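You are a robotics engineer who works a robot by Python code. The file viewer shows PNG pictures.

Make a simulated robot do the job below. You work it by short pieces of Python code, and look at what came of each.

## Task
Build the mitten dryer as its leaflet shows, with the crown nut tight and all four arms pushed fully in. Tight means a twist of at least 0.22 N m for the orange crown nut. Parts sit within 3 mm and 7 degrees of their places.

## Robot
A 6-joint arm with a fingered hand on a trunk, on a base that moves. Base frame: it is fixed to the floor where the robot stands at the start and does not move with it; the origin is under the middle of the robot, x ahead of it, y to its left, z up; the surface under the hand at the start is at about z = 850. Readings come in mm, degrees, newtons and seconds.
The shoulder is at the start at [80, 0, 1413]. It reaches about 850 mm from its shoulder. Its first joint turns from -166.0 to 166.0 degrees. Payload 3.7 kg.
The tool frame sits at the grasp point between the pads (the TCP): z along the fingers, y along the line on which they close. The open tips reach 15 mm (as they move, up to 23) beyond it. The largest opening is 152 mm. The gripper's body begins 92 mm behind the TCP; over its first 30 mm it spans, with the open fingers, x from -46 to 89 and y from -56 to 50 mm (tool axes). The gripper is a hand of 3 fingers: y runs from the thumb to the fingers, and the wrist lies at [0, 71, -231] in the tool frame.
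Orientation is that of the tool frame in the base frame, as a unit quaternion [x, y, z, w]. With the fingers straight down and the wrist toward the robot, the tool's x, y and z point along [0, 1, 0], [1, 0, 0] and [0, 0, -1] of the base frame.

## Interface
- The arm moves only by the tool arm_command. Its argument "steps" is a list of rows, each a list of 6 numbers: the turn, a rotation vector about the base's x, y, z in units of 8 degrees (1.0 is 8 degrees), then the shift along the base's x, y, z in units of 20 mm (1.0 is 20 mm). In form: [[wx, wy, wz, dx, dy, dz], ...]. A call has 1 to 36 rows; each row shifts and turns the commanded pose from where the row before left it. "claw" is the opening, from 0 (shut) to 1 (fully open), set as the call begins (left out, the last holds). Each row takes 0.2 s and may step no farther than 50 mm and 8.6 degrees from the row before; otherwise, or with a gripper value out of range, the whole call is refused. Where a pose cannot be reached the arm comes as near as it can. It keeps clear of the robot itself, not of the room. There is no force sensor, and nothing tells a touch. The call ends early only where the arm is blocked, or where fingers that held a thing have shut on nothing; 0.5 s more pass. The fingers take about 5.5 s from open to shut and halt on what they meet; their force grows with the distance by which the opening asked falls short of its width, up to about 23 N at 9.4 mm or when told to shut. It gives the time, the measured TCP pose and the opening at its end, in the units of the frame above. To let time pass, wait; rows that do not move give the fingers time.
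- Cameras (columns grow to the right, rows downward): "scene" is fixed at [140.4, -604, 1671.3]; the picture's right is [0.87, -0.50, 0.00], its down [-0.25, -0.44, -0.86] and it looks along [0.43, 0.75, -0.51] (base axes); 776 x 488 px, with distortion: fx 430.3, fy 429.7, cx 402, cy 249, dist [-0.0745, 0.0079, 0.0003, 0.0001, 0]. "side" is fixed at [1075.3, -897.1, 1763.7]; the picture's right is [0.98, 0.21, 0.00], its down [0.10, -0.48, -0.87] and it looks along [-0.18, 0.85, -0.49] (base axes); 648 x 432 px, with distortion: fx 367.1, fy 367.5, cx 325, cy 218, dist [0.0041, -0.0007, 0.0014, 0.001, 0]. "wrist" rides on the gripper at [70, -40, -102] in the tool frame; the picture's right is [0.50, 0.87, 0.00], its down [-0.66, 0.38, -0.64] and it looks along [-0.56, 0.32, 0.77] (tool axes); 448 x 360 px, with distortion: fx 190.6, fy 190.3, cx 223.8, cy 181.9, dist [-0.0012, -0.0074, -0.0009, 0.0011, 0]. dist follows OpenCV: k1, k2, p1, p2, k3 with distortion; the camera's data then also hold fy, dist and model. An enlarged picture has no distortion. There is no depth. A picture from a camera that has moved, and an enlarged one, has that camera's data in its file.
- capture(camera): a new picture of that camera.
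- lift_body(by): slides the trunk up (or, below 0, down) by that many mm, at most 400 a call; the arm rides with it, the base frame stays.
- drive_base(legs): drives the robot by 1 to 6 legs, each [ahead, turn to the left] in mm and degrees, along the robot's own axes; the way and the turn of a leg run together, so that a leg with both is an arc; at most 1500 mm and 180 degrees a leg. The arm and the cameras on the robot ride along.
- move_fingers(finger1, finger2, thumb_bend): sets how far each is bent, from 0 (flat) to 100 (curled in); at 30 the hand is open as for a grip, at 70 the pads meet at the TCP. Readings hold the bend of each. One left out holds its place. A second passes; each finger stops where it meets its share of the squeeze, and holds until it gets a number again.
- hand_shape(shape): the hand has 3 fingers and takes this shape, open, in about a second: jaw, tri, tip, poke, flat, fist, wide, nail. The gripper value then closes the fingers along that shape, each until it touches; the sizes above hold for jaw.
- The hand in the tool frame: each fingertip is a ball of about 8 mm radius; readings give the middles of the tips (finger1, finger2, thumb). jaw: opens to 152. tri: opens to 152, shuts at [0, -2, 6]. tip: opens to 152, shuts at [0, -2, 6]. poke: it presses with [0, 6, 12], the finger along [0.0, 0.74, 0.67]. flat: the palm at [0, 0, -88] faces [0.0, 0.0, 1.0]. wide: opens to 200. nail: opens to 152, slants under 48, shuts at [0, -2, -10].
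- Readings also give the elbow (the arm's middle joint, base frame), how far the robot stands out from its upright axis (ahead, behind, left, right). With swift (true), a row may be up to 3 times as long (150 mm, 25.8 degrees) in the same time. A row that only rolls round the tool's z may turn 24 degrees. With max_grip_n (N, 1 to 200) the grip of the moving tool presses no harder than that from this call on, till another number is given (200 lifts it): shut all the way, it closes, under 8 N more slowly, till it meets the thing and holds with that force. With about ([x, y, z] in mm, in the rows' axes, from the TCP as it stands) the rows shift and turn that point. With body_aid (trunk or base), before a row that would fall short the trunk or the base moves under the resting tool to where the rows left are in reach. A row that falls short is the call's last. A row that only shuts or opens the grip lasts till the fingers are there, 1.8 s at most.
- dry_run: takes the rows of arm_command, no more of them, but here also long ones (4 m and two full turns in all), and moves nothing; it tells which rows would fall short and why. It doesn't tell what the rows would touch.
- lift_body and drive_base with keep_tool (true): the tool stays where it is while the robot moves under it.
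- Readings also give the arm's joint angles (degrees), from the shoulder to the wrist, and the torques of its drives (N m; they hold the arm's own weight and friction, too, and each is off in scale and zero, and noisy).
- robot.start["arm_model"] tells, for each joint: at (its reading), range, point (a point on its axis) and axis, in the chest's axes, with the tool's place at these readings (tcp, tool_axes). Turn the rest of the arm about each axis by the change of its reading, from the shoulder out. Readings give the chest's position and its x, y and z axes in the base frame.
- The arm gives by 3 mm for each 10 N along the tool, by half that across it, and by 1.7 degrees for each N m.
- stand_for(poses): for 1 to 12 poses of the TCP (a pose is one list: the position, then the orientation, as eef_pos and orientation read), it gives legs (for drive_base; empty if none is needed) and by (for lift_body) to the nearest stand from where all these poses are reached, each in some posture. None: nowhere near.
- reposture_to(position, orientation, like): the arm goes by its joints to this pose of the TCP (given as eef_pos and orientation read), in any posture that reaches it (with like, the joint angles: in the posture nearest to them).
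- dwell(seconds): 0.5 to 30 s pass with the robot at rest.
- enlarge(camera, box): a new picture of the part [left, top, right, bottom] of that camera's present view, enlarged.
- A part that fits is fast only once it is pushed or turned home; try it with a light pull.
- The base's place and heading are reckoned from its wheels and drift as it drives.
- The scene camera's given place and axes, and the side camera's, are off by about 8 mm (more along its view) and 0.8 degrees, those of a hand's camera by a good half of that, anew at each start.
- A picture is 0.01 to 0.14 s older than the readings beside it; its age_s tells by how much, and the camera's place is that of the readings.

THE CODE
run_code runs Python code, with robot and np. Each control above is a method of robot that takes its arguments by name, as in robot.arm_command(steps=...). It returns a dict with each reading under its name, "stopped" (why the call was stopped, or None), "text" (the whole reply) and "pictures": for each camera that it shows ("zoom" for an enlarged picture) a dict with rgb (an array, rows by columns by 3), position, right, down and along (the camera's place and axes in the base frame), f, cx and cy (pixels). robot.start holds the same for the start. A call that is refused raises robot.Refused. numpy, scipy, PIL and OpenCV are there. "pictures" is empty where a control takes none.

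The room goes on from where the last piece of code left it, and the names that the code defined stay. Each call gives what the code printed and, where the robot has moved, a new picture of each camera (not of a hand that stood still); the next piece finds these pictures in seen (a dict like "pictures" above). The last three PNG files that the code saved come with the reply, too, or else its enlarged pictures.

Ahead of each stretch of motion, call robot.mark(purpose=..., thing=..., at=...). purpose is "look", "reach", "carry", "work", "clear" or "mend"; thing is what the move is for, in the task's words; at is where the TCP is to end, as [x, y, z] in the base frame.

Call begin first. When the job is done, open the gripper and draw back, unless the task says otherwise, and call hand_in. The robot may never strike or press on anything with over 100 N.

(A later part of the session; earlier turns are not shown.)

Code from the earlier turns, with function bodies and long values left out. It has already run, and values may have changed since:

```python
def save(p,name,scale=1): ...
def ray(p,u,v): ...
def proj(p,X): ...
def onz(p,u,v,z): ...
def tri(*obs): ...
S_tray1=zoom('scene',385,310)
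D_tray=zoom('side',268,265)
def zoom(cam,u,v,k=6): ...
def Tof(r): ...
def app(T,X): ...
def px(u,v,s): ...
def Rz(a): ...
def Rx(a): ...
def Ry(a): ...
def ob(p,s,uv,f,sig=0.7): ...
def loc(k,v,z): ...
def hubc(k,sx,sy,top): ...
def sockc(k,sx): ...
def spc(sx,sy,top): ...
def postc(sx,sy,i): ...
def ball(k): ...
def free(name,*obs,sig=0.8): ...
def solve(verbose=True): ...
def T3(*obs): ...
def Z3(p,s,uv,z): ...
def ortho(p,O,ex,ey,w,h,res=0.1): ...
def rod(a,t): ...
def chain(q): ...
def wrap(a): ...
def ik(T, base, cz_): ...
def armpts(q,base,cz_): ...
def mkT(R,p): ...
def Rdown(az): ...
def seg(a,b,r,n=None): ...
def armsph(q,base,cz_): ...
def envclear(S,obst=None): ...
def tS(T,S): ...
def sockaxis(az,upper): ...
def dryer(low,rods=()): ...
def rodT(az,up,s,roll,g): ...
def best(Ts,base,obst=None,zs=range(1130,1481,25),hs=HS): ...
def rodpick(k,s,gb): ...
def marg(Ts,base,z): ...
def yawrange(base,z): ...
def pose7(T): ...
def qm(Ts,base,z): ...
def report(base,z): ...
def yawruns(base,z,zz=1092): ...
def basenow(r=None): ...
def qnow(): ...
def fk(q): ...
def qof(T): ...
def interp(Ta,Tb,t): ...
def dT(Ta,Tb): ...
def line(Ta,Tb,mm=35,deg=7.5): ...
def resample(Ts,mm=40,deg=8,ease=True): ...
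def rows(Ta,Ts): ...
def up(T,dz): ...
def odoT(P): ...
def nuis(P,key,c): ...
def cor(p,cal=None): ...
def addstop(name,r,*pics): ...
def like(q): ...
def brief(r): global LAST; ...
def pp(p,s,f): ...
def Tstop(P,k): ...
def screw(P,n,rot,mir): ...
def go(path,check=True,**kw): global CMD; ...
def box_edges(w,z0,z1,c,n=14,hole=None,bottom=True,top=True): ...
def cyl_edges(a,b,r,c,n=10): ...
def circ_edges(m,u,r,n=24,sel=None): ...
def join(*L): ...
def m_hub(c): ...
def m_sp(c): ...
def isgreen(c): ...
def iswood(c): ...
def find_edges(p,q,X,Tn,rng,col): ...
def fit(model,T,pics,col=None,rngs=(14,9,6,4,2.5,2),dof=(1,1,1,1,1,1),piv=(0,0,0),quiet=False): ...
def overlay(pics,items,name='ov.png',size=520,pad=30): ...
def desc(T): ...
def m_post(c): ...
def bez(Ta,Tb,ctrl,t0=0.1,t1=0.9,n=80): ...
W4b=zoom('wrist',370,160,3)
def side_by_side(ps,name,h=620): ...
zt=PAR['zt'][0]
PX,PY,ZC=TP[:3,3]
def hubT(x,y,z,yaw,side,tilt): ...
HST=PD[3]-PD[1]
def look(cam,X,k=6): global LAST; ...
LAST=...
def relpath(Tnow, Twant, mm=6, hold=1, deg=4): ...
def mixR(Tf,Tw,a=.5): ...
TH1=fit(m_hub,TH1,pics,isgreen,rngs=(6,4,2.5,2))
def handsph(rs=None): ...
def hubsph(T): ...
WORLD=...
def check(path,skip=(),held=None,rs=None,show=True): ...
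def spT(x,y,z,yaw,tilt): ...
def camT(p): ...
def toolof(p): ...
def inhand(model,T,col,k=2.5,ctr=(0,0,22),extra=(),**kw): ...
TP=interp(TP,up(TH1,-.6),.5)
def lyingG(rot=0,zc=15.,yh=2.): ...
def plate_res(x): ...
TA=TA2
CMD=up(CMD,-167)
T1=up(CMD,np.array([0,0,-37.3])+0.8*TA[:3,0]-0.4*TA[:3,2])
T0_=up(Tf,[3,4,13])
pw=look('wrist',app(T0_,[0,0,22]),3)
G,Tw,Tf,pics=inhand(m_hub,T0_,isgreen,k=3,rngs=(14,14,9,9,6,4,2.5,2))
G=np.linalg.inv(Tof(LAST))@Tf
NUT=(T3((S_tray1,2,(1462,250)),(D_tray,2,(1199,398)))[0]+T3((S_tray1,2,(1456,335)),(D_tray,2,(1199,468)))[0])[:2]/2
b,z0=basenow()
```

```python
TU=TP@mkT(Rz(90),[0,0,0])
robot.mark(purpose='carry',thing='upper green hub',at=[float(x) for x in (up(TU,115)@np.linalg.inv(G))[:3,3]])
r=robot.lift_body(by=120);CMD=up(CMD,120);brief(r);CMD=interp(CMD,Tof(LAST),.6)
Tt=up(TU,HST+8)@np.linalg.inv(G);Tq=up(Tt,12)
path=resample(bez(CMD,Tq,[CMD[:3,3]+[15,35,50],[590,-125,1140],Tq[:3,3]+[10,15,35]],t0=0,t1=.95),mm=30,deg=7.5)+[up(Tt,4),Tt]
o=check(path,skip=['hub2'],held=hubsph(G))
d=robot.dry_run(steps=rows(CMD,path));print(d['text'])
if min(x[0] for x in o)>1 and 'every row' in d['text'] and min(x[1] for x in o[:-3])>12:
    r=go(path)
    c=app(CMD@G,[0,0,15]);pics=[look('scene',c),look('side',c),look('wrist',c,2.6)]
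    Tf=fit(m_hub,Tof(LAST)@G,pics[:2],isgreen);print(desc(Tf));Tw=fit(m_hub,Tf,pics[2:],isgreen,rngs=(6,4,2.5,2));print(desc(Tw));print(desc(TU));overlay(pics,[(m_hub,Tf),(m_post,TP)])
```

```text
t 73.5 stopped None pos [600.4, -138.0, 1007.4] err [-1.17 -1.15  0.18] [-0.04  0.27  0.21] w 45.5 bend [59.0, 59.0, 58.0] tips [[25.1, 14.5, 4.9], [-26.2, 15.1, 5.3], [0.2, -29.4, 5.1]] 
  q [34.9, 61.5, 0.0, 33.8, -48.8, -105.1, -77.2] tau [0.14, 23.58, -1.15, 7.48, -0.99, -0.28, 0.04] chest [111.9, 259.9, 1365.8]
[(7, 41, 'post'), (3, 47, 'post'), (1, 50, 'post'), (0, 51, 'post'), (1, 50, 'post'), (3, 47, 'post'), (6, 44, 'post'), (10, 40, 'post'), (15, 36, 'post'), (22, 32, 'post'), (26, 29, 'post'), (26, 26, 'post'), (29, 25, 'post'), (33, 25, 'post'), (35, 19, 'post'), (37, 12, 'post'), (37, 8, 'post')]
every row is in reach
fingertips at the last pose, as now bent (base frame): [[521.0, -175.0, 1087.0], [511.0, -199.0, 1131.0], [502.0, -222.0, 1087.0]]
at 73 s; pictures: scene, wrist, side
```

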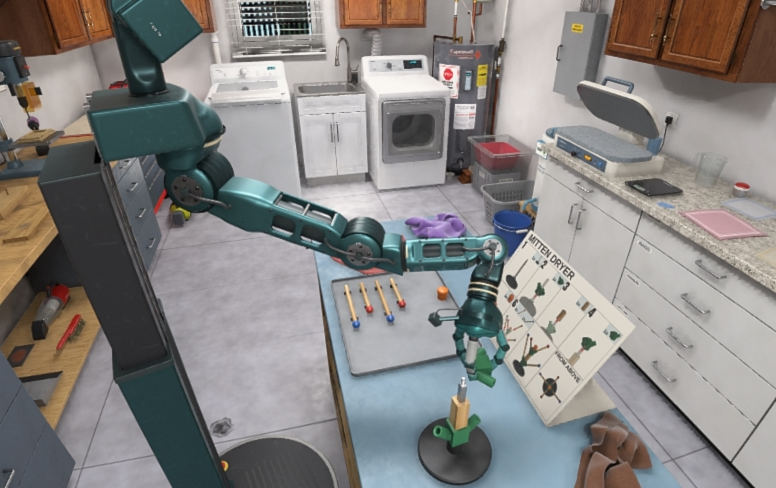

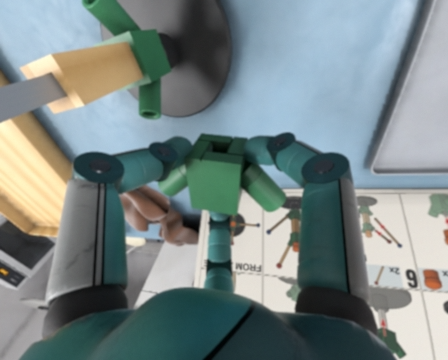

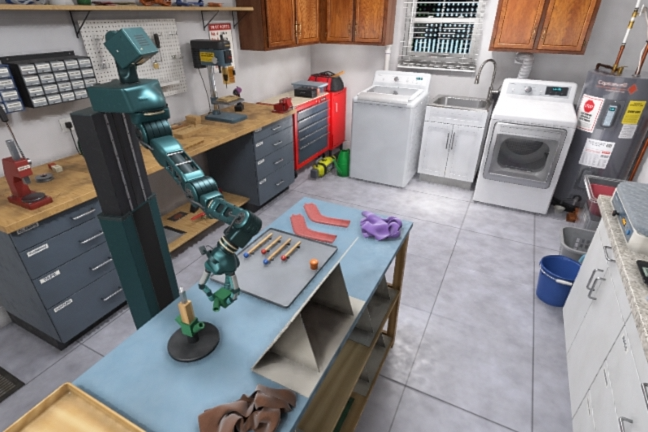

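```python
def bez(Ta,Tb,ctrl,t0=0.1,t1=0.9,n=80,smooth=True):
    from math import comb
    P=[Ta[:3,3]]+[np.array(c,float) for c in ctrl]+[Tb[:3,3]];k=len(P)-1;out=[]
    for t in np.linspace(0,1,n):
        s=np.clip((t-t0)/(t1-t0),0,1)
        if smooth: s=s*s*(3-2*s)
        T=interp(Ta,Tb,s);T[:3,3]=sum(comb(k,i)*t**i*(1-t)**(k-i)*P[i] for i in range(k+1));out.append(T)
    return out
path=resample(bez(CMD,Tq,[CMD[:3,3]+[20,35,35],[590,-125,1130],Tq[:3,3]+[10,15,35]],t0=0,t1=.95,smooth=False),mm=30,deg=7.5)+[up(Tt,4),Tt]
o=check(path,skip=['hub2'],held=hubsph(G))
d=robot.dry_run(steps=rows(CMD,path));print(d['text'])
if min(x[0] for x in o)>1 and 'every row' in d['text'] and min(x[1] for x in o[:-3])>12:
    r=go(path)
    c=app(CMD@G,[0,0,15]);pics=[look('scene',c),look('side',c),look('wrist',c,2.6)]
    Tf=fit(m_hub,Tof(LAST)@G,pics[:2],isgreen);print(desc(Tf));Tw=fit(m_hub,Tf,pics[2:],isgreen,rngs=(6,4,2.5,2));print(desc(Tw));print(desc(TU));overlay(pics,[(m_hub,Tf),(m_post,TP)])
```

```text
[(7, 38, 'post'), (5, 42, 'post'), (4, 44, 'post'), (3, 44, 'post'), (4, 43, 'post'), (5, 41, 'post'), (8, 39, 'post'), (11, 35, 'post'), (16, 31, 'post'), (23, 28, 'post'), (26, 27, 'post'), (27, 27, 'post'), (30, 25, 'post'), (33, 24, 'post'), (35, 19, 'post'), (37, 12, 'post'), (37, 8, 'post')]
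every row is in reach
fingertips at the last pose, as now bent (base frame): [[521.0, -175.0, 1087.0], [511.0, -199.0, 1131.0], [502.0, -222.0, 1087.0]]
t 77.4 stopped None pos [508.5, -196.4, 1101.4] err [ 2.   -0.34  0.94] [ 0.1  -0.35  0.36] w 45.6 bend [59.0, 59.0, 58.0] tips [[24.8, 14.0, 6.1], [-26.2, 15.1, 5.3], [0.2, -29.4, 5.1]] 
  q [69.8, 10.5, 0.0, 109.2, 14.1, -49.7, -78.5] tau [0.15, 12.2, -0.72, 8.74, 0.49, 1.03, 0.31] chest [111.9, 260.1, 1365.8]
fit [('scene', 129, 194, 0.25), ('side', 131, 194, 0.32)]
pos [ 513.87 -199.3  1083.71] yaw 80.80 lean(x,y) [-1.38 -0.32]
fit [('wrist', 69, 150, 0.54)]
pos [ 516.46 -200.47 1084.85] yaw 76.66 lean(x,y) [-2.34 -1.99]
pos [ 512.67 -199.5   900.45] yaw 80.45 lean(x,y) [0.06 0.03]
at 77 s; pictures: scene, wrist, side, ov.png
```

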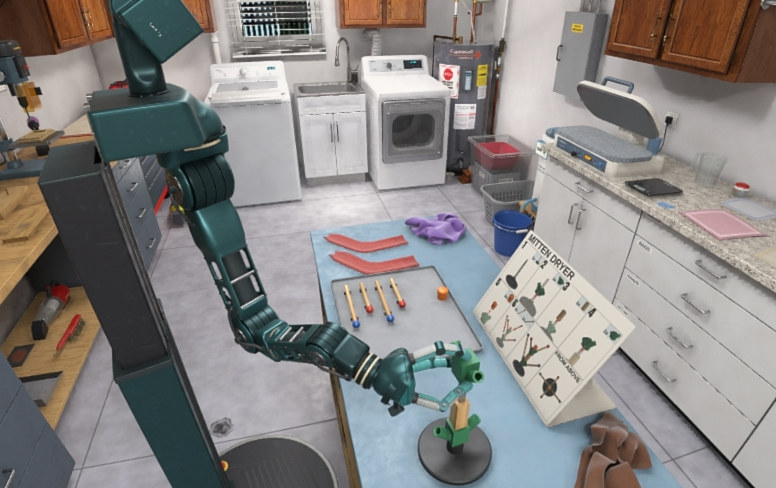

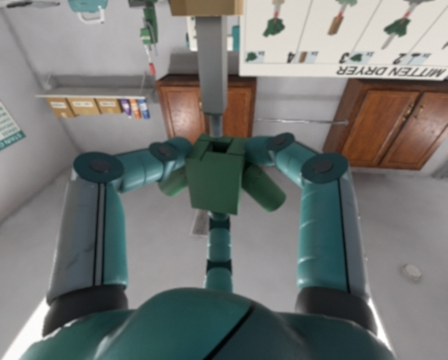

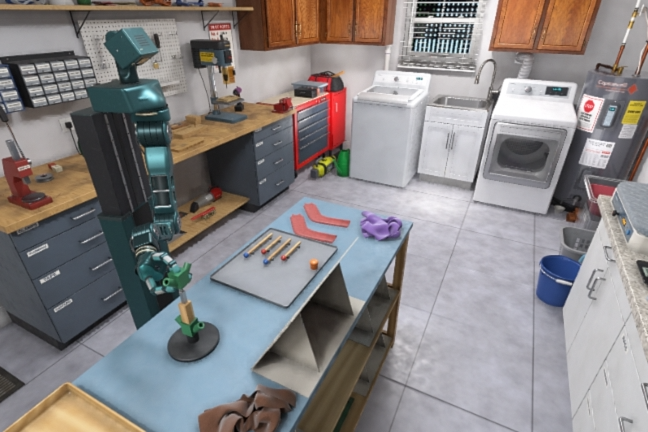

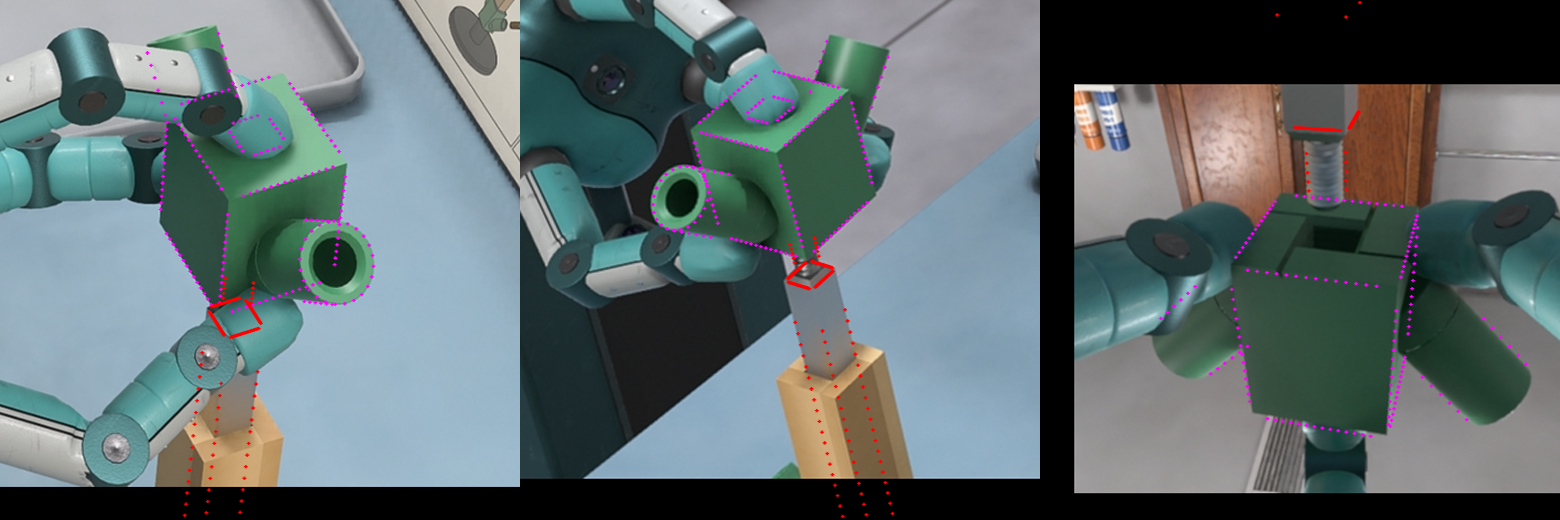

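```python
def hubfix(T,extra=()):
    c=app(T,[0,0,15]);pics=[look('scene',c),look('side',c),look('wrist',c,2.6)]
    Tf=fit(m_hub,T,pics[:2],isgreen,rngs=(9,6,4,2.5,2));print(desc(Tf));overlay(pics,[(m_hub,Tf)]+list(extra));return Tf,pics
Tw_=up(TU,[0.2,0,HST-10.5])
r=go(relpath(Tf,Tw_,5,hold=0))
Tf,pics=hubfix(Tw_)
e=TP[:2,3]-Tf[:2,3]
if np.linalg.norm(e)<1.6:
    T1=up(CMD,[e[0]*.8,e[1]*.8,-3]);T2=up(T1,1037-Tf[2,3]+3)
    r=go([T1]+line(T1,T2,3.6))
    Tf,pics=hubfix(up(TU,1037-TU[2,3]))
```

```text
t 78.7 stopped None pos [506.3, -196.9, 1081.3] err [ 0.36 -0.79 -0.18] [ 0.27 -0.14  0.12] w 45.3 bend [59.0, 59.0, 58.0] tips [[24.8, 14.0, 6.1], [-26.2, 15.1, 5.3], [0.2, -29.4, 5.1]] 
  q [69.6, 9.4, 0.0, 107.5, 13.1, -47.5, -79.5] tau [0.83, 11.96, -1.1, 9.05, 0.52, 0.98, 0.19] chest [111.9, 259.9, 1365.8]
fit [('scene', 123, 194, 0.22), ('side', 137, 194, 0.37)]
pos [ 511.81 -198.83 1064.18] yaw 80.44 lean(x,y) [ 0.27 -0.1 ]
t 81.5 stopped None pos [506.4, -197.6, 1055.0] err [-0.23 -0.96  0.7 ] [ 0.27 -0.14  0.12] w 46.5 bend [59.0, 59.0, 58.0] tips [[24.8, 14.0, 6.1], [-26.2, 15.1, 5.3], [0.2, -29.4, 5.1]] 
  q [69.5, 8.3, 0.0, 102.9, 14.4, -42.0, -81.4] tau [0.46, 11.74, -1.17, 9.83, 0.62, 1.13, 0.19] chest [112.0, 259.9, 1365.8]
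fit [('scene', 125, 194, 0.21), ('side', 125, 194, 0.42)]
pos [ 512.15 -199.63 1037.35] yaw 80.02 lean(x,y) [ 0.58 -0.32]
at 82 s; pictures: scene, wrist, side, ov.png
```

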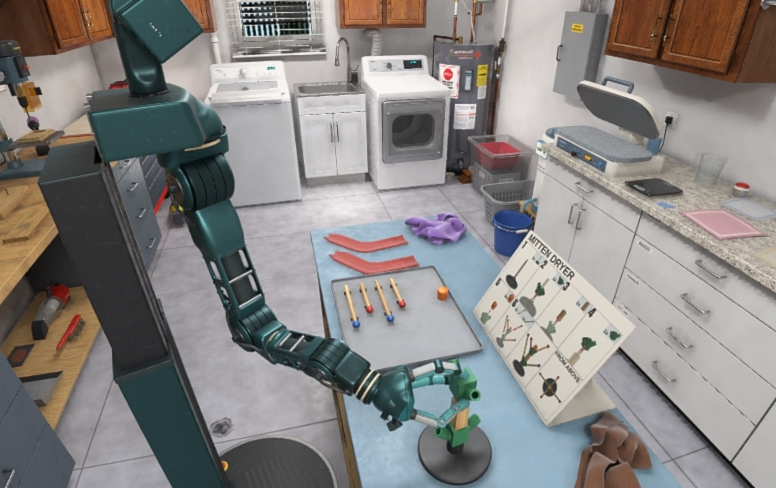

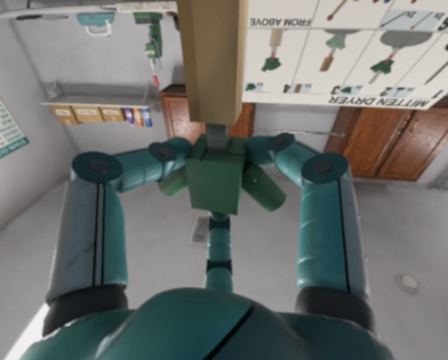

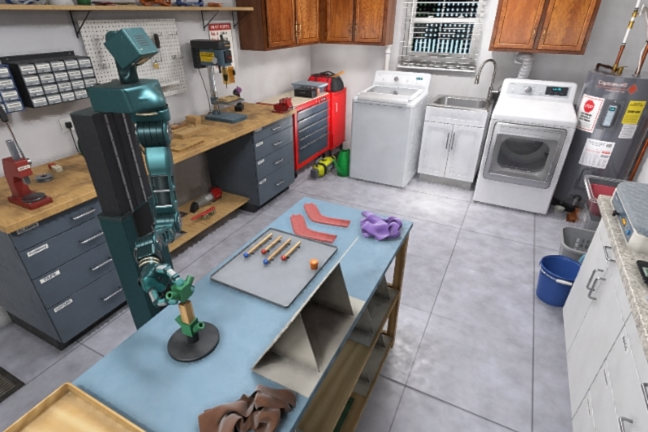

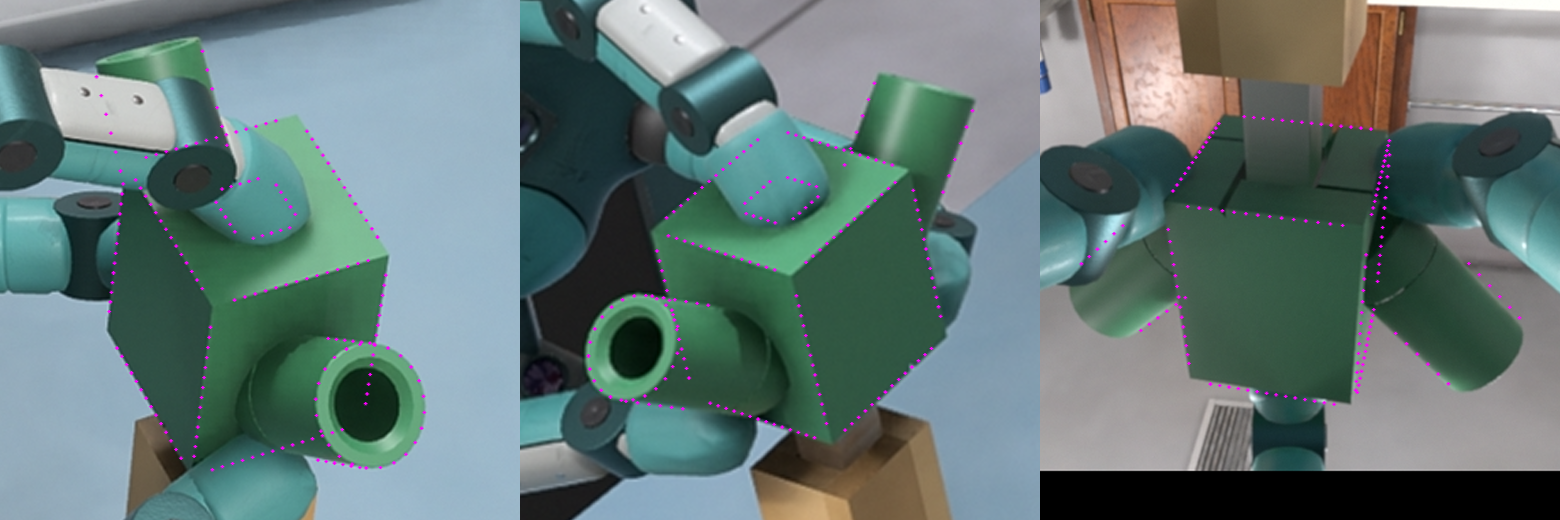

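```python
r=robot.move_fingers(finger2=42);brief(r)
print(check([up(CMD,-25)],skip=['hub2','post','sp']))
r=go(resample(line(CMD,up(CMD,-25),1),mm=6))
TH2,pics=hubfix(up(TU,1015.5-TU[2,3]))
```

```text
t 82.6 stopped None pos [506.7, -197.5, 1055.0] err [ 0.07 -0.86  0.7 ] [ 0.27 -0.14  0.12] w 33.5 bend [60.0, 47.0, 58.0] tips [[24.3, 14.0, 4.6], [-44.7, 27.2, 7.3], [0.2, -29.4, 5.1]] 
  q [69.5, 8.3, 0.0, 102.9, 14.4, -42.0, -81.4] tau [0.91, 11.14, -0.99, 9.12, 0.5, 1.17, 0.2] chest [112.1, 259.9, 1365.8]
[(32, 42, 'hub1')]
[(32, 42, 'hub1')]
t 84.0 stopped None pos [507.1, -197.5, 1030.4] err [ 0.47 -0.86  1.1 ] [ 0.07 -0.23  0.26] w 33.4 bend [60.0, 46.0, 58.0] tips [[24.3, 14.0, 4.6], [-46.0, 26.3, 6.6], [0.1, -27.9, 5.3]] 
  q [69.6, 7.6, 0.0, 98.5, 16.4, -37.0, -83.7] tau [2.57, 10.69, -0.16, 7.19, -0.01, 0.86, 0.07] chest [112.1, 260.1, 1365.8]
fit [('scene', 129, 194, 0.23), ('side', 142, 194, 0.44)]
pos [ 512.05 -199.5  1016.1 ] yaw 79.93 lean(x,y) [ 0.13 -0.46]
at 84 s; pictures: scene, wrist, side, ov.png
```

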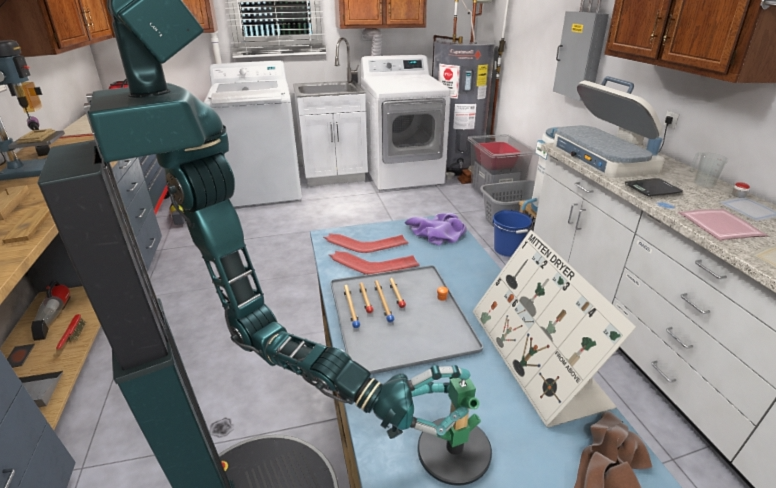

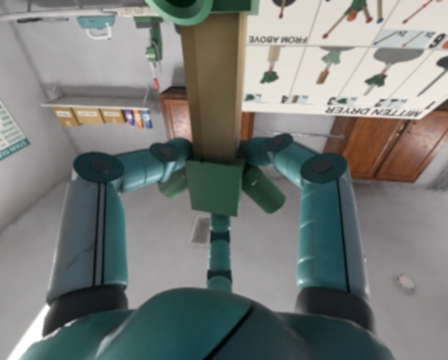

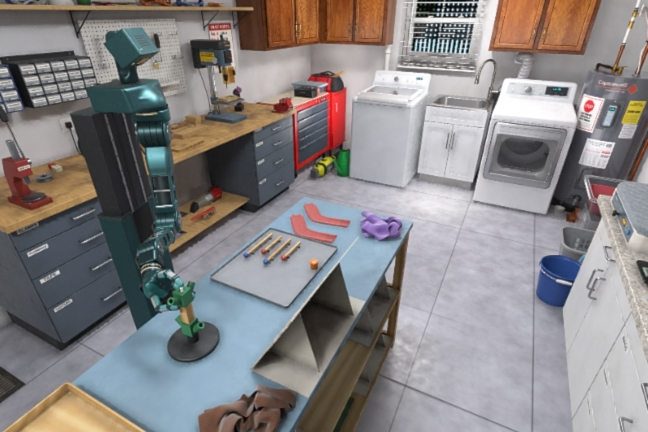

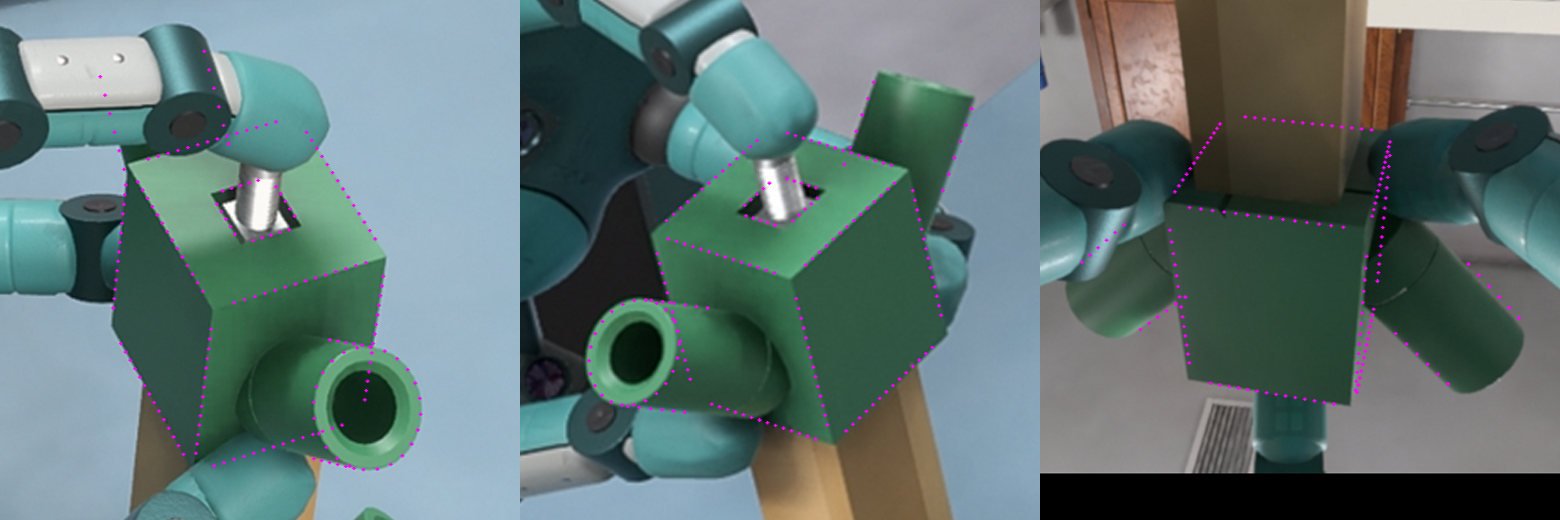

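```python
WORLD['hub2']=hubsph(TH2);WORLD['nut']=seg([*NUT,865],[*NUT,876],16)
Sn=look('scene',[*NUT,870]);Dn=look('side',[*NUT,870])
ims=[]
for p in (Sn,Dn,W4b):
    d=np.r_[NUT,870]-cor(p)['position'];el=np.degrees(np.arcsin(-d[2]/np.linalg.norm(d)));d/=np.linalg.norm(d);ex=np.cross(d,[0,0,1]);ex/=np.linalg.norm(ex);ey=np.cross(ex,d);print(el)
    ims.append(ortho(p,[*NUT,zt+17],ex,ey,50,60))
save(np.hstack(ims),'a.png')
def jpath(Ta,Tb,n=60,bump=None):
    qa,qb=qof(Ta)[0],qof(Tb)[0];out=[]
    Ea=Ta@np.linalg.inv(fk(qa));Eb=Tb@np.linalg.inv(fk(qb))
    for t in np.linspace(0,1,n):
        F=fk(qa*(1-t)+qb*t+(0 if bump is None else np.array(bump)*4*t*(1-t)));out.append(interp(Ea@F,Eb@F,t))
    return out
Tg=mkT(Rdown(155),[*NUT,zt+22+6])
T1=up(CMD,np.array([0,0,5])-45*CMD[:3,2]);Tp=up(Tg,30)
path=resample(line(up(CMD,2),T1,3)+bez(T1,Tp,[T1[:3,3]+[-40,35,20],[520,60,1080],Tp[:3,3]+[-30,-10,110]],t0=.02,t1=.97,smooth=False),mm=42)+[up(Tg,17),up(Tg,6),Tg]
o=check(path,rs=(55,55,55));print(len(path));print(robot.dry_run(steps=rows(CMD,path))['text'])
```

```text
36.81603256451103
36.6596725381752
26.61231882582709
[(34, 9, 'post'), (36, 33, 'hub2'), (38, 35, 'hub2'), (35, 32, 'hub2'), (31, 28, 'hub2'), (27, 29, 'hub2'), (23, 26, 'hub2'), (19, 40, 'hub2'), (16, 60, 'hub2'), (14, 87, 'hub2'), (14, 116, 'hub2'), (16, 129, 'hub2'), (20, 141, 'env'), (25, 130, 'b2'), (33, 118, 'b2'), (33, 112, 'b2'), (30, 95, 'nut'), (27, 73, 'nut'), (24, 54, 'nut'), (22, 43, 'nut'), (24, 37, 'nut'), (20, 32, 'nut'), (15, 30, 'nut'), (13, 26, 'env')]
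24
every row is in reach
fingertips at the last pose, as now bent (base frame): [[771.0, 232.0, 877.0], [790.0, 301.0, 875.0], [819.0, 236.0, 877.0]]
at 84 s; pictures: scene, wrist, side, a.png
```

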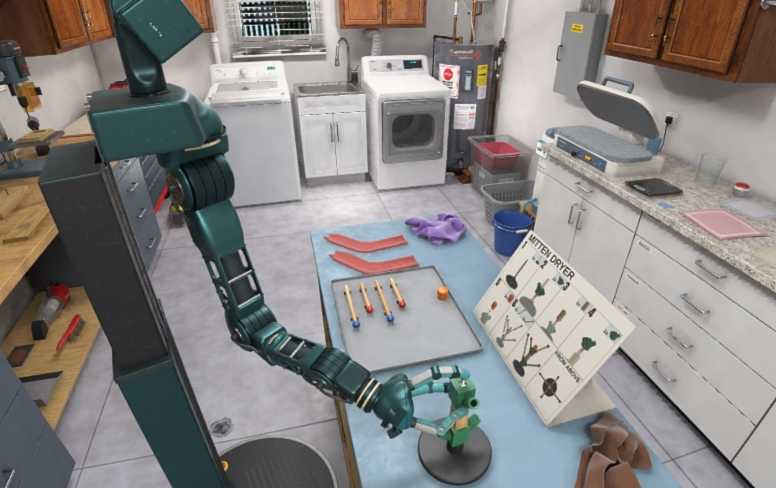

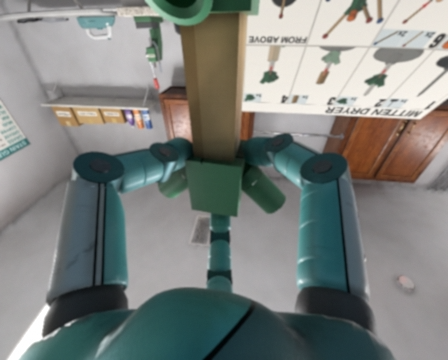

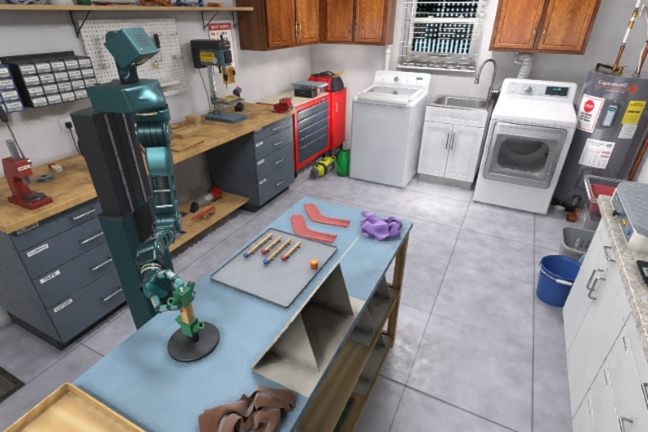

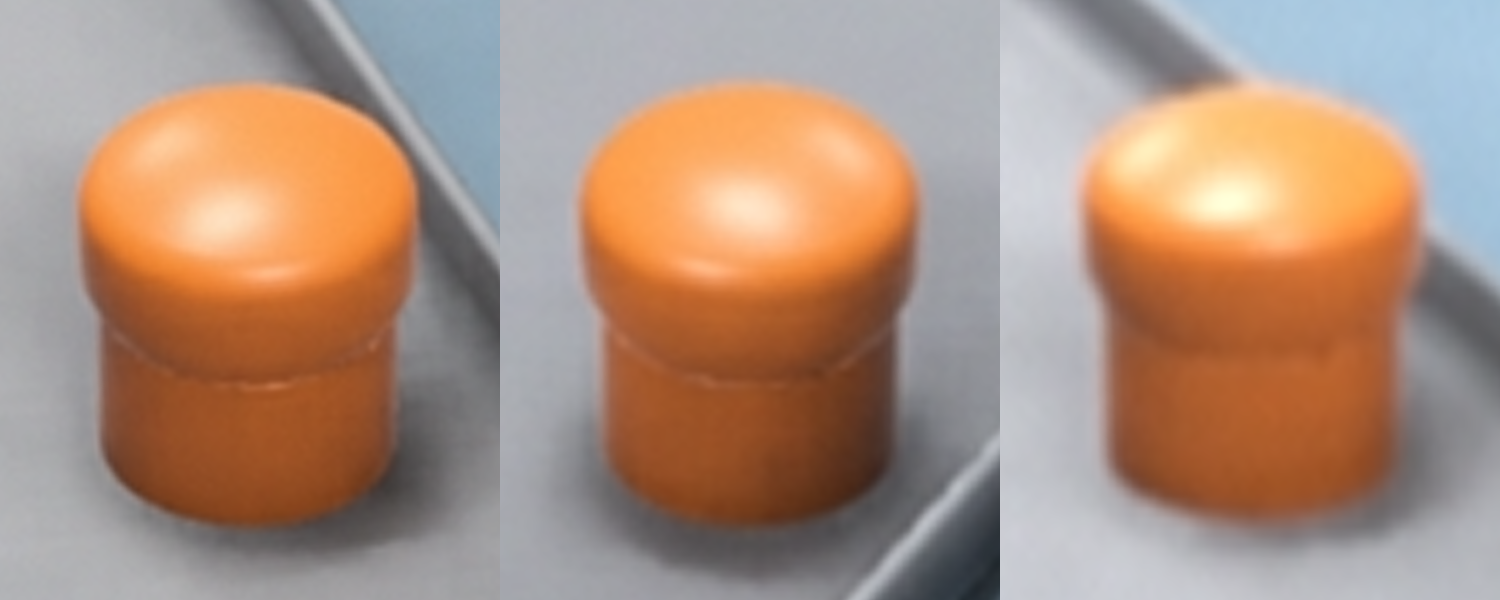

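```python
def isor(c): return (c[...,0]>c[...,1]*1.25)&(c[...,0]>c[...,2]*2.0)
def m_nut(c):
    h=np.array([c[0],c[1],0]);h/=np.linalg.norm(h)
    return join(cyl_edges([0,0,1.5],[0,0,11],14.8,c,8),circ_edges(np.array([0,0,0.2]),[0,0,1],14.7,48,lambda d:d@h>.15),circ_edges(np.array([0,0,29.5]),[0,0,1],16.8,72,lambda d:-.5<d@h<.05),circ_edges(np.array([0,0,17.3]),[0,0,1],14.8,36,lambda d:d@h>.4))
Tg=mkT(Rdown(155),[*NUT,zt+23+6]);Tp=up(Tg,30)
path=resample(line(up(CMD,2),T1,3)+bez(T1,Tp,[T1[:3,3]+[-40,35,20],[520,60,1080],Tp[:3,3]+[-30,-10,110]],t0=.02,t1=.97,smooth=False),mm=42)+[up(Tg,17),up(Tg,7),up(Tg,2),Tg]
robot.mark(purpose='clear',thing='upper green hub',at=[float(x) for x in T1[:3,3]])
r=go([CMD],claw=0.64)
r=go(path[:4])
robot.mark(purpose='reach',thing='orange crown nut',at=[float(x) for x in Tg[:3,3]])
r=go(path[4:],claw=0.33)
TN=mkT(np.eye(3),[*NUT,zt])
pics=[look('scene',[*NUT,870]),look('side',[*NUT,870]),look('wrist',[*NUT,870],4)]
Tw=fit(m_nut,TN,pics[2:],isor,dof=(1,1,0,0,0,0));print(desc(Tw),app(np.linalg.inv(Tw)@toolof(pics[2]),[0,0,6]));overlay(pics,[(m_nut,TN)])
```

```text
t 85.7 stopped None pos [505.6, -197.8, 1031.7] err [-1.03 -1.16  2.4 ] [ 0.27 -0.14  0.12] w 105.1 bend [45.0, 39.0, 43.0] tips [[48.8, 27.8, 6.6], [-58.0, 33.9, 5.9], [-0.1, -57.2, 5.5]] 
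  q [69.7, 7.5, 0.0, 98.6, 16.3, -37.1, -83.8] tau [0.74, 10.85, -0.64, 8.37, 0.44, 0.94, 0.12] chest [111.7, 260.0, 1365.8]
t 87.7 stopped None pos [457.9, -148.0, 1045.0] err [ 0.07 -1.72 -0.38] [-0.07 -0.17  0.12] w 99.3 bend [45.0, 44.0, 44.0] tips [[48.8, 27.8, 6.6], [-50.1, 28.7, 6.5], [-0.1, -57.2, 5.5]] 
  q [79.4, 2.5, 0.0, 111.8, 32.8, -50.2, -111.2] tau [-0.39, 9.57, -0.98, 7.89, 0.59, 0.81, 0.27] chest [111.7, 260.2, 1365.8]
t 92.1 stopped None pos [793.5, 248.0, 882.8] err [ 0.29 -0.98  0.12] [ 0.04  0.16 -0.16] w 50.9 bend [57.0, 57.0, 56.0] tips [[28.4, 17.8, 6.3], [-28.0, 17.3, 5.8], [0.8, -34.4, 5.2]] 
  q [-0.5, 49.3, 0.0, 36.2, -21.8, -50.9, -144.6] tau [0.8, 20.65, -0.92, 8.23, -0.32, 0.44, 0.07] chest [111.8, 260.1, 1365.8]
fit [('wrist', 36, 63, 0.29)]
pos [791.66 246.53 853.68] yaw 0.00 lean(x,y) [0. 0.] [ 0.92  0.98 23.47]
at 92 s; pictures: scene, wrist, side, ov.png
```

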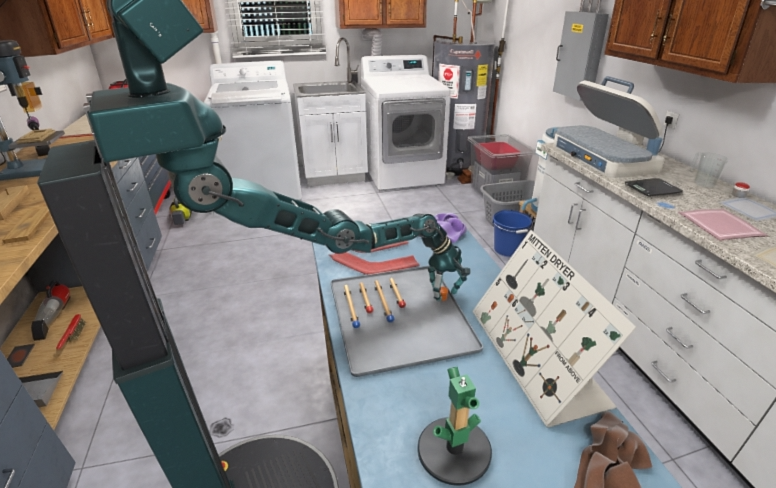

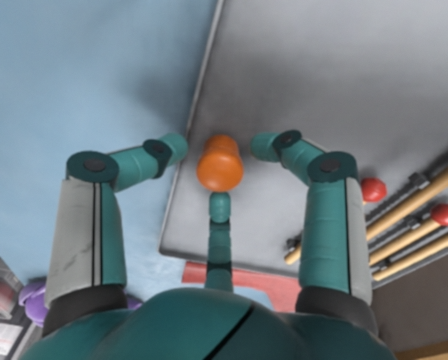

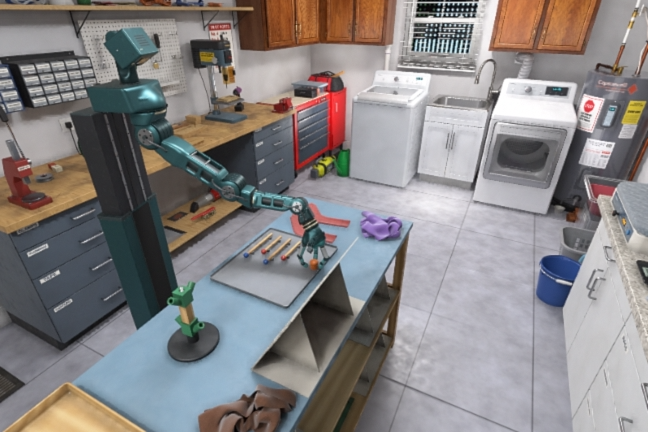

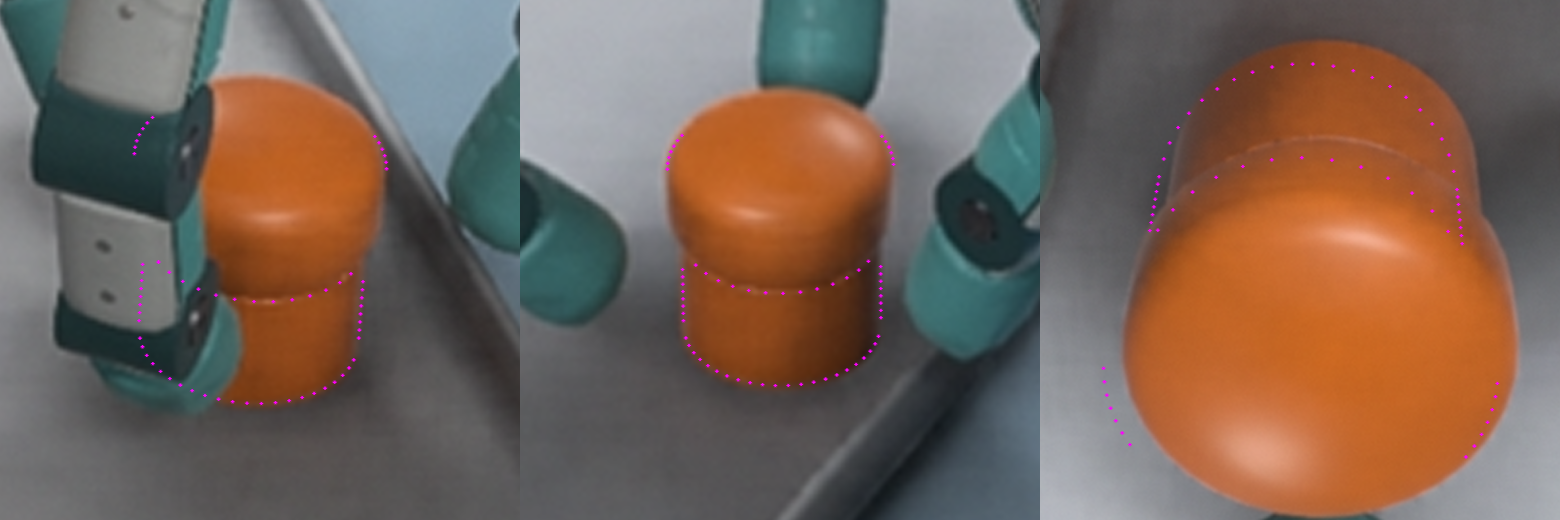

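```python
r=go([CMD,CMD,CMD],claw=0.0)
if 26<r['width']<35:
    robot.mark(purpose='carry',thing='orange crown nut',at=[float(PX),float(PY),1100.])
    r=robot.lift_body(by=75);CMD=up(CMD,75);brief(r);CMD=interp(CMD,Tof(LAST),.5)
def nutfix(T,dof=(1,1,1,1,1,0),extra=()):
    c=app(T,[0,0,12]);pics=[look('scene',c),look('side',c),look('wrist',c,3.5)]
    Tw=fit(m_nut,T,pics[2:],isor,dof=dof,piv=(0,0,20));print('wrist',desc(Tw));G=np.linalg.inv(toolof(pics[2]))@Tw;print('in tool',G[:3,3],app(G,[0,0,29]))
    Tf=fit(m_nut,Tw,pics[:2],isor,dof=dof,piv=(0,0,20),rngs=(9,6,4,2.5,2));print('fixed',desc(Tf));overlay(pics,[(m_nut,Tf)]+list(extra),size=420);return G,Tw,Tf,pics
G,Tw,Tf,pics=nutfix(up(TN,75))
```

```text
t 93.9 stopped None pos [793.6, 248.0, 882.6] err [ 0.39 -0.98 -0.08] [ 0.    0.   -0.16] w 30.0 bend [63.0, 63.0, 62.0] tips [[20.1, 11.2, 5.4], [-20.7, 10.8, 5.2], [0.4, -21.1, 5.6]] 
  q [-0.5, 49.3, 0.0, 36.2, -21.8, -50.9, -144.5] tau [0.61, 21.29, -1.17, 7.75, -0.39, 0.41, 0.05] chest [111.7, 260.2, 1365.8]
t 95.4 stopped None pos [793.4, 247.1, 957.2] err [ 0.19 -1.88 -0.48] [ 0.04  0.16 -0.16] w 30.0 bend [63.0, 63.0, 62.0] tips [[20.1, 11.2, 5.4], [-20.7, 10.8, 5.2], [0.4, -21.1, 5.6]] 
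  q [-0.5, 49.3, 0.0, 35.9, -21.9, -50.6, -144.5] tau [-0.15, 22.08, -0.25, 7.93, -0.37, 0.45, 0.03] chest [110.4, 260.2, 1440.7]
fit [('wrist', 37, 64, 0.05)]
wrist pos [790.06 247.95 928.33] yaw 0.00 lean(x,y) [0.89 0.21]
in tool [ 1.04  1.11 29.24] [0.72 0.88 0.25]
fit [('scene', 36, 64, 0.23), ('side', 44, 64, 0.27)]
fixed pos [791.83 248.67 927.69] yaw 0.00 lean(x,y) [0.53 1.24]
at 95 s; pictures: scene, wrist, side, ov.png
```

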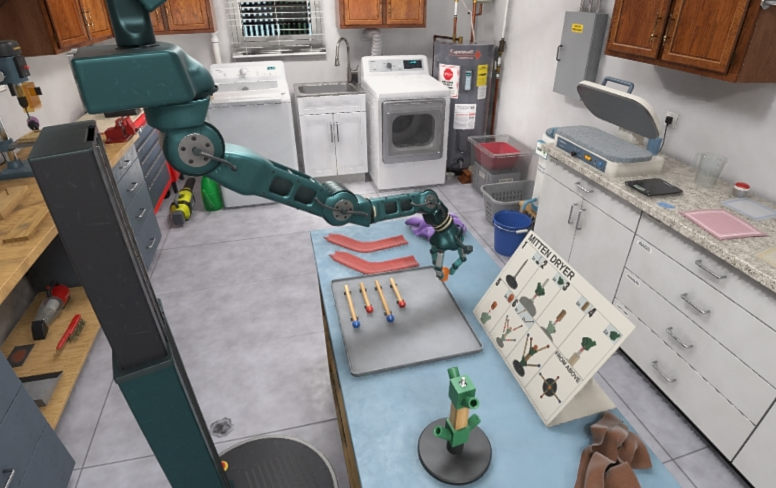

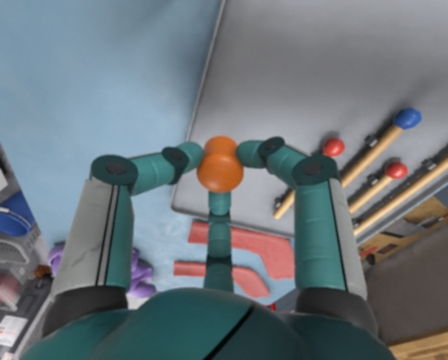

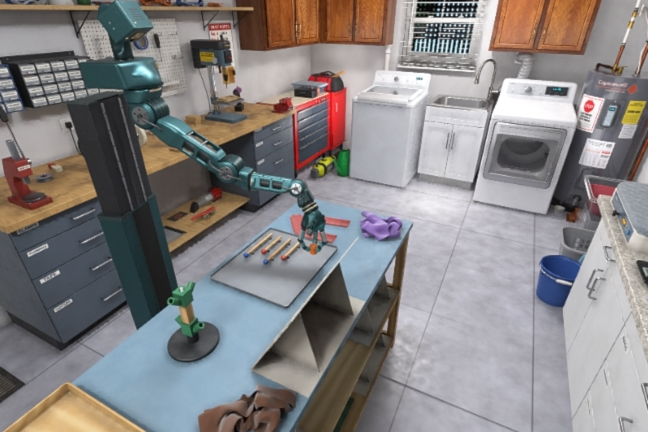

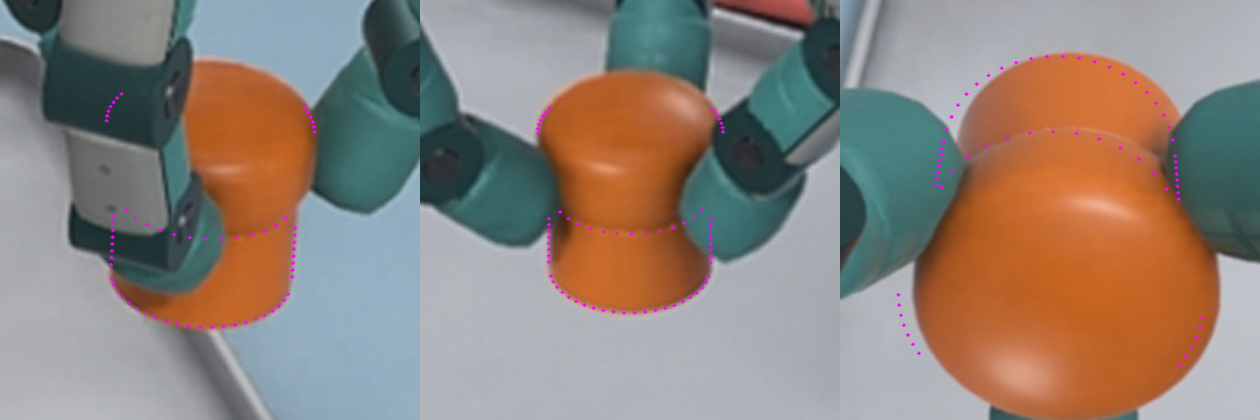

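```python
c=[PX,PY,1050];Sref=look('scene',c);Dref=look('side',c)
TH2=fit(m_hub,TH2,[Sref,Dref],isgreen,rngs=(4,2.5,2));print(desc(TH2))
c=[PX,PY,925];Sref1=look('scene',c);Dref1=look('side',c)
TH1=fit(m_hub,TH1,[Sref1,Dref1],isgreen,rngs=(4,2.5,2));print(desc(TH1))
STUD=np.array([512.4,-199.5,1075.]);NO=np.array([0.6,0.8,29.3])
def nutT(az,zb,d=(0,0)):
    R=Rdown(az);return mkT(R,np.array([STUD[0]+d[0],STUD[1]+d[1],zb])-R@NO)
b,z0=basenow();print(yawruns(b,z0,1104),yawruns(b,z0,1091))
Tt=nutT(112,1081);Tq=up(Tt,12)
path=resample(bez(CMD,Tq,[CMD[:3,3]+[-50,-30,60],Tq[:3,3]+[70,110,60]],t0=.05,t1=.9,smooth=False),mm=44)+[up(Tt,4),Tt]
o=check(path,skip=['nut'],held=np.array([[0,0,14,17.]]))
r=go(path)
G,Tw,Tf,pics=nutfix(mkT(np.eye(3),[*STUD[:2],1081]),extra=[(m_hub,TH2)])
```

```text
fit [('scene', 167, 194, 0.25), ('side', 144, 194, 0.28)]
pos [ 512.17 -199.74 1015.97] yaw 79.44 lean(x,y) [0.23 0.06]
fit [('scene', 116, 194, 0.15), ('side', 111, 194, 0.48)]
pos [ 512.15 -199.61  900.2 ] yaw -9.63 lean(x,y) [0.17 0.18]
[(12, 114), (138, 240)] [(12, 114), (135, 237)]
[(24, 93, 'env'), (24, 100, 'env'), (22, 120, 'env'), (20, 142, 'env'), (18, 162, 'env'), (16, 182, 'env'), (14, 193, 'hub2'), (12, 171, 'hub2'), (10, 150, 'hub2'), (8, 118, 'hub2'), (7, 85, 'hub2'), (7, 57, 'hub2'), (7, 39, 'hub2'), (5, 24, 'post'), (4, 15, 'post'), (4, 7, 'post'), (4, 3, 'post')]
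t 99.9 stopped None pos [512.9, -200.0, 1111.8] err [-0.36  0.02  1.5 ] [0.11 0.02 0.37] w 30.0 bend [63.0, 63.0, 63.0] tips [[20.1, 11.2, 5.4], [-20.7, 10.8, 5.2], [0.4, -21.1, 5.6]] 
  q [54.5, 43.8, 0.0, 81.8, -9.2, -86.6, -168.3] tau [1.25, 19.7, -1.03, 7.4, -0.05, 0.41, -0.03] chest [110.4, 260.0, 1440.7]
fit [('wrist', 32, 65, 0.19)]
wrist pos [ 510.97 -198.6  1081.5 ] yaw -0.00 lean(x,y) [1.58 1.19]
in tool [ 1.19  0.88 29.5 ] [0.21 1.2  0.52]
fit [('scene', 41, 64, 0.18), ('side', 32, 65, 0.33)]
fixed pos [ 512.44 -198.58 1081.33] yaw -0.00 lean(x,y) [1.65 0.91]
at 100 s; pictures: scene, wrist, side, ov.png
```

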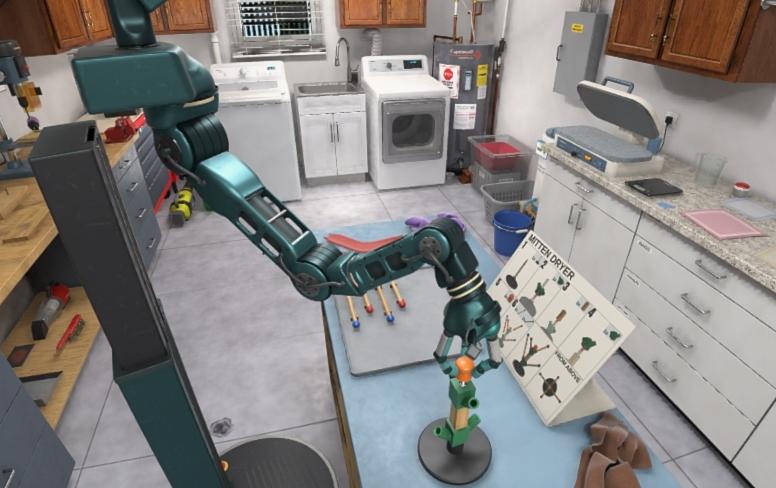

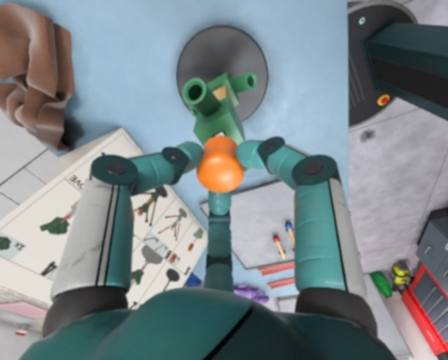

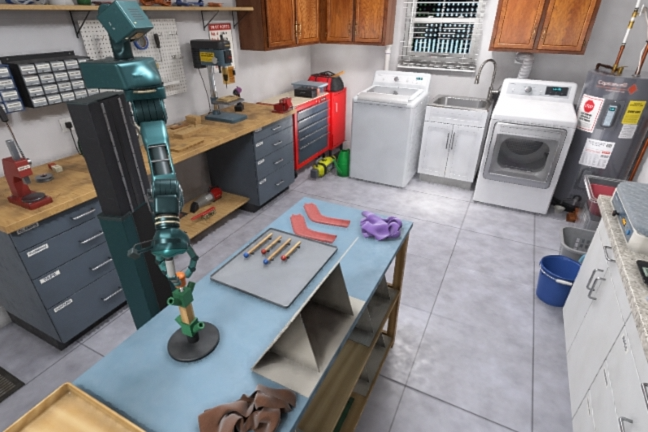

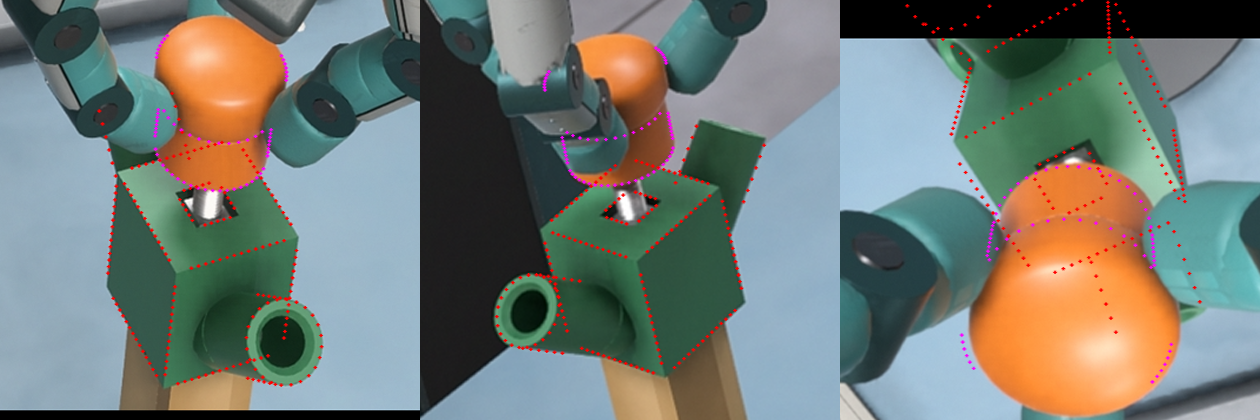

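```python
T1=up(CMD,[0,-0.9,-3]);r=go([T1]+line(T1,up(T1,-6.5),2.2))
G,Tw,Tf,pics=nutfix(mkT(np.eye(3),[*STUD[:2],1073]),extra=[(m_hub,TH2)])
```

```text
t 100.9 stopped None pos [512.6, -201.2, 1101.7] err [-0.66 -0.28  0.9 ] [0.2  0.16 0.37] w 30.0 bend [63.0, 63.0, 63.0] tips [[20.1, 11.2, 5.4], [-20.7, 10.8, 5.2], [0.4, -21.1, 5.6]] 
  q [54.5, 43.1, 0.0, 80.8, -9.2, -85.0, -168.1] tau [-0.17, 19.2, -0.33, 7.81, -0.27, 0.6, 0.07] chest [110.4, 259.9, 1440.7]
fit [('wrist', 36, 65, 0.15)]
wrist pos [ 510.49 -200.23 1071.5 ] yaw 0.01 lean(x,y) [1.44 0.9 ]
in tool [ 1.28  0.91 29.43] [0.38 1.13 0.44]
fit [('scene', 42, 64, 0.2), ('side', 30, 65, 0.37)]
fixed pos [ 512.5  -199.64 1072.43] yaw -0.01 lean(x,y) [2.22 1.26]
at 101 s; pictures: scene, wrist, side, ov.png
```

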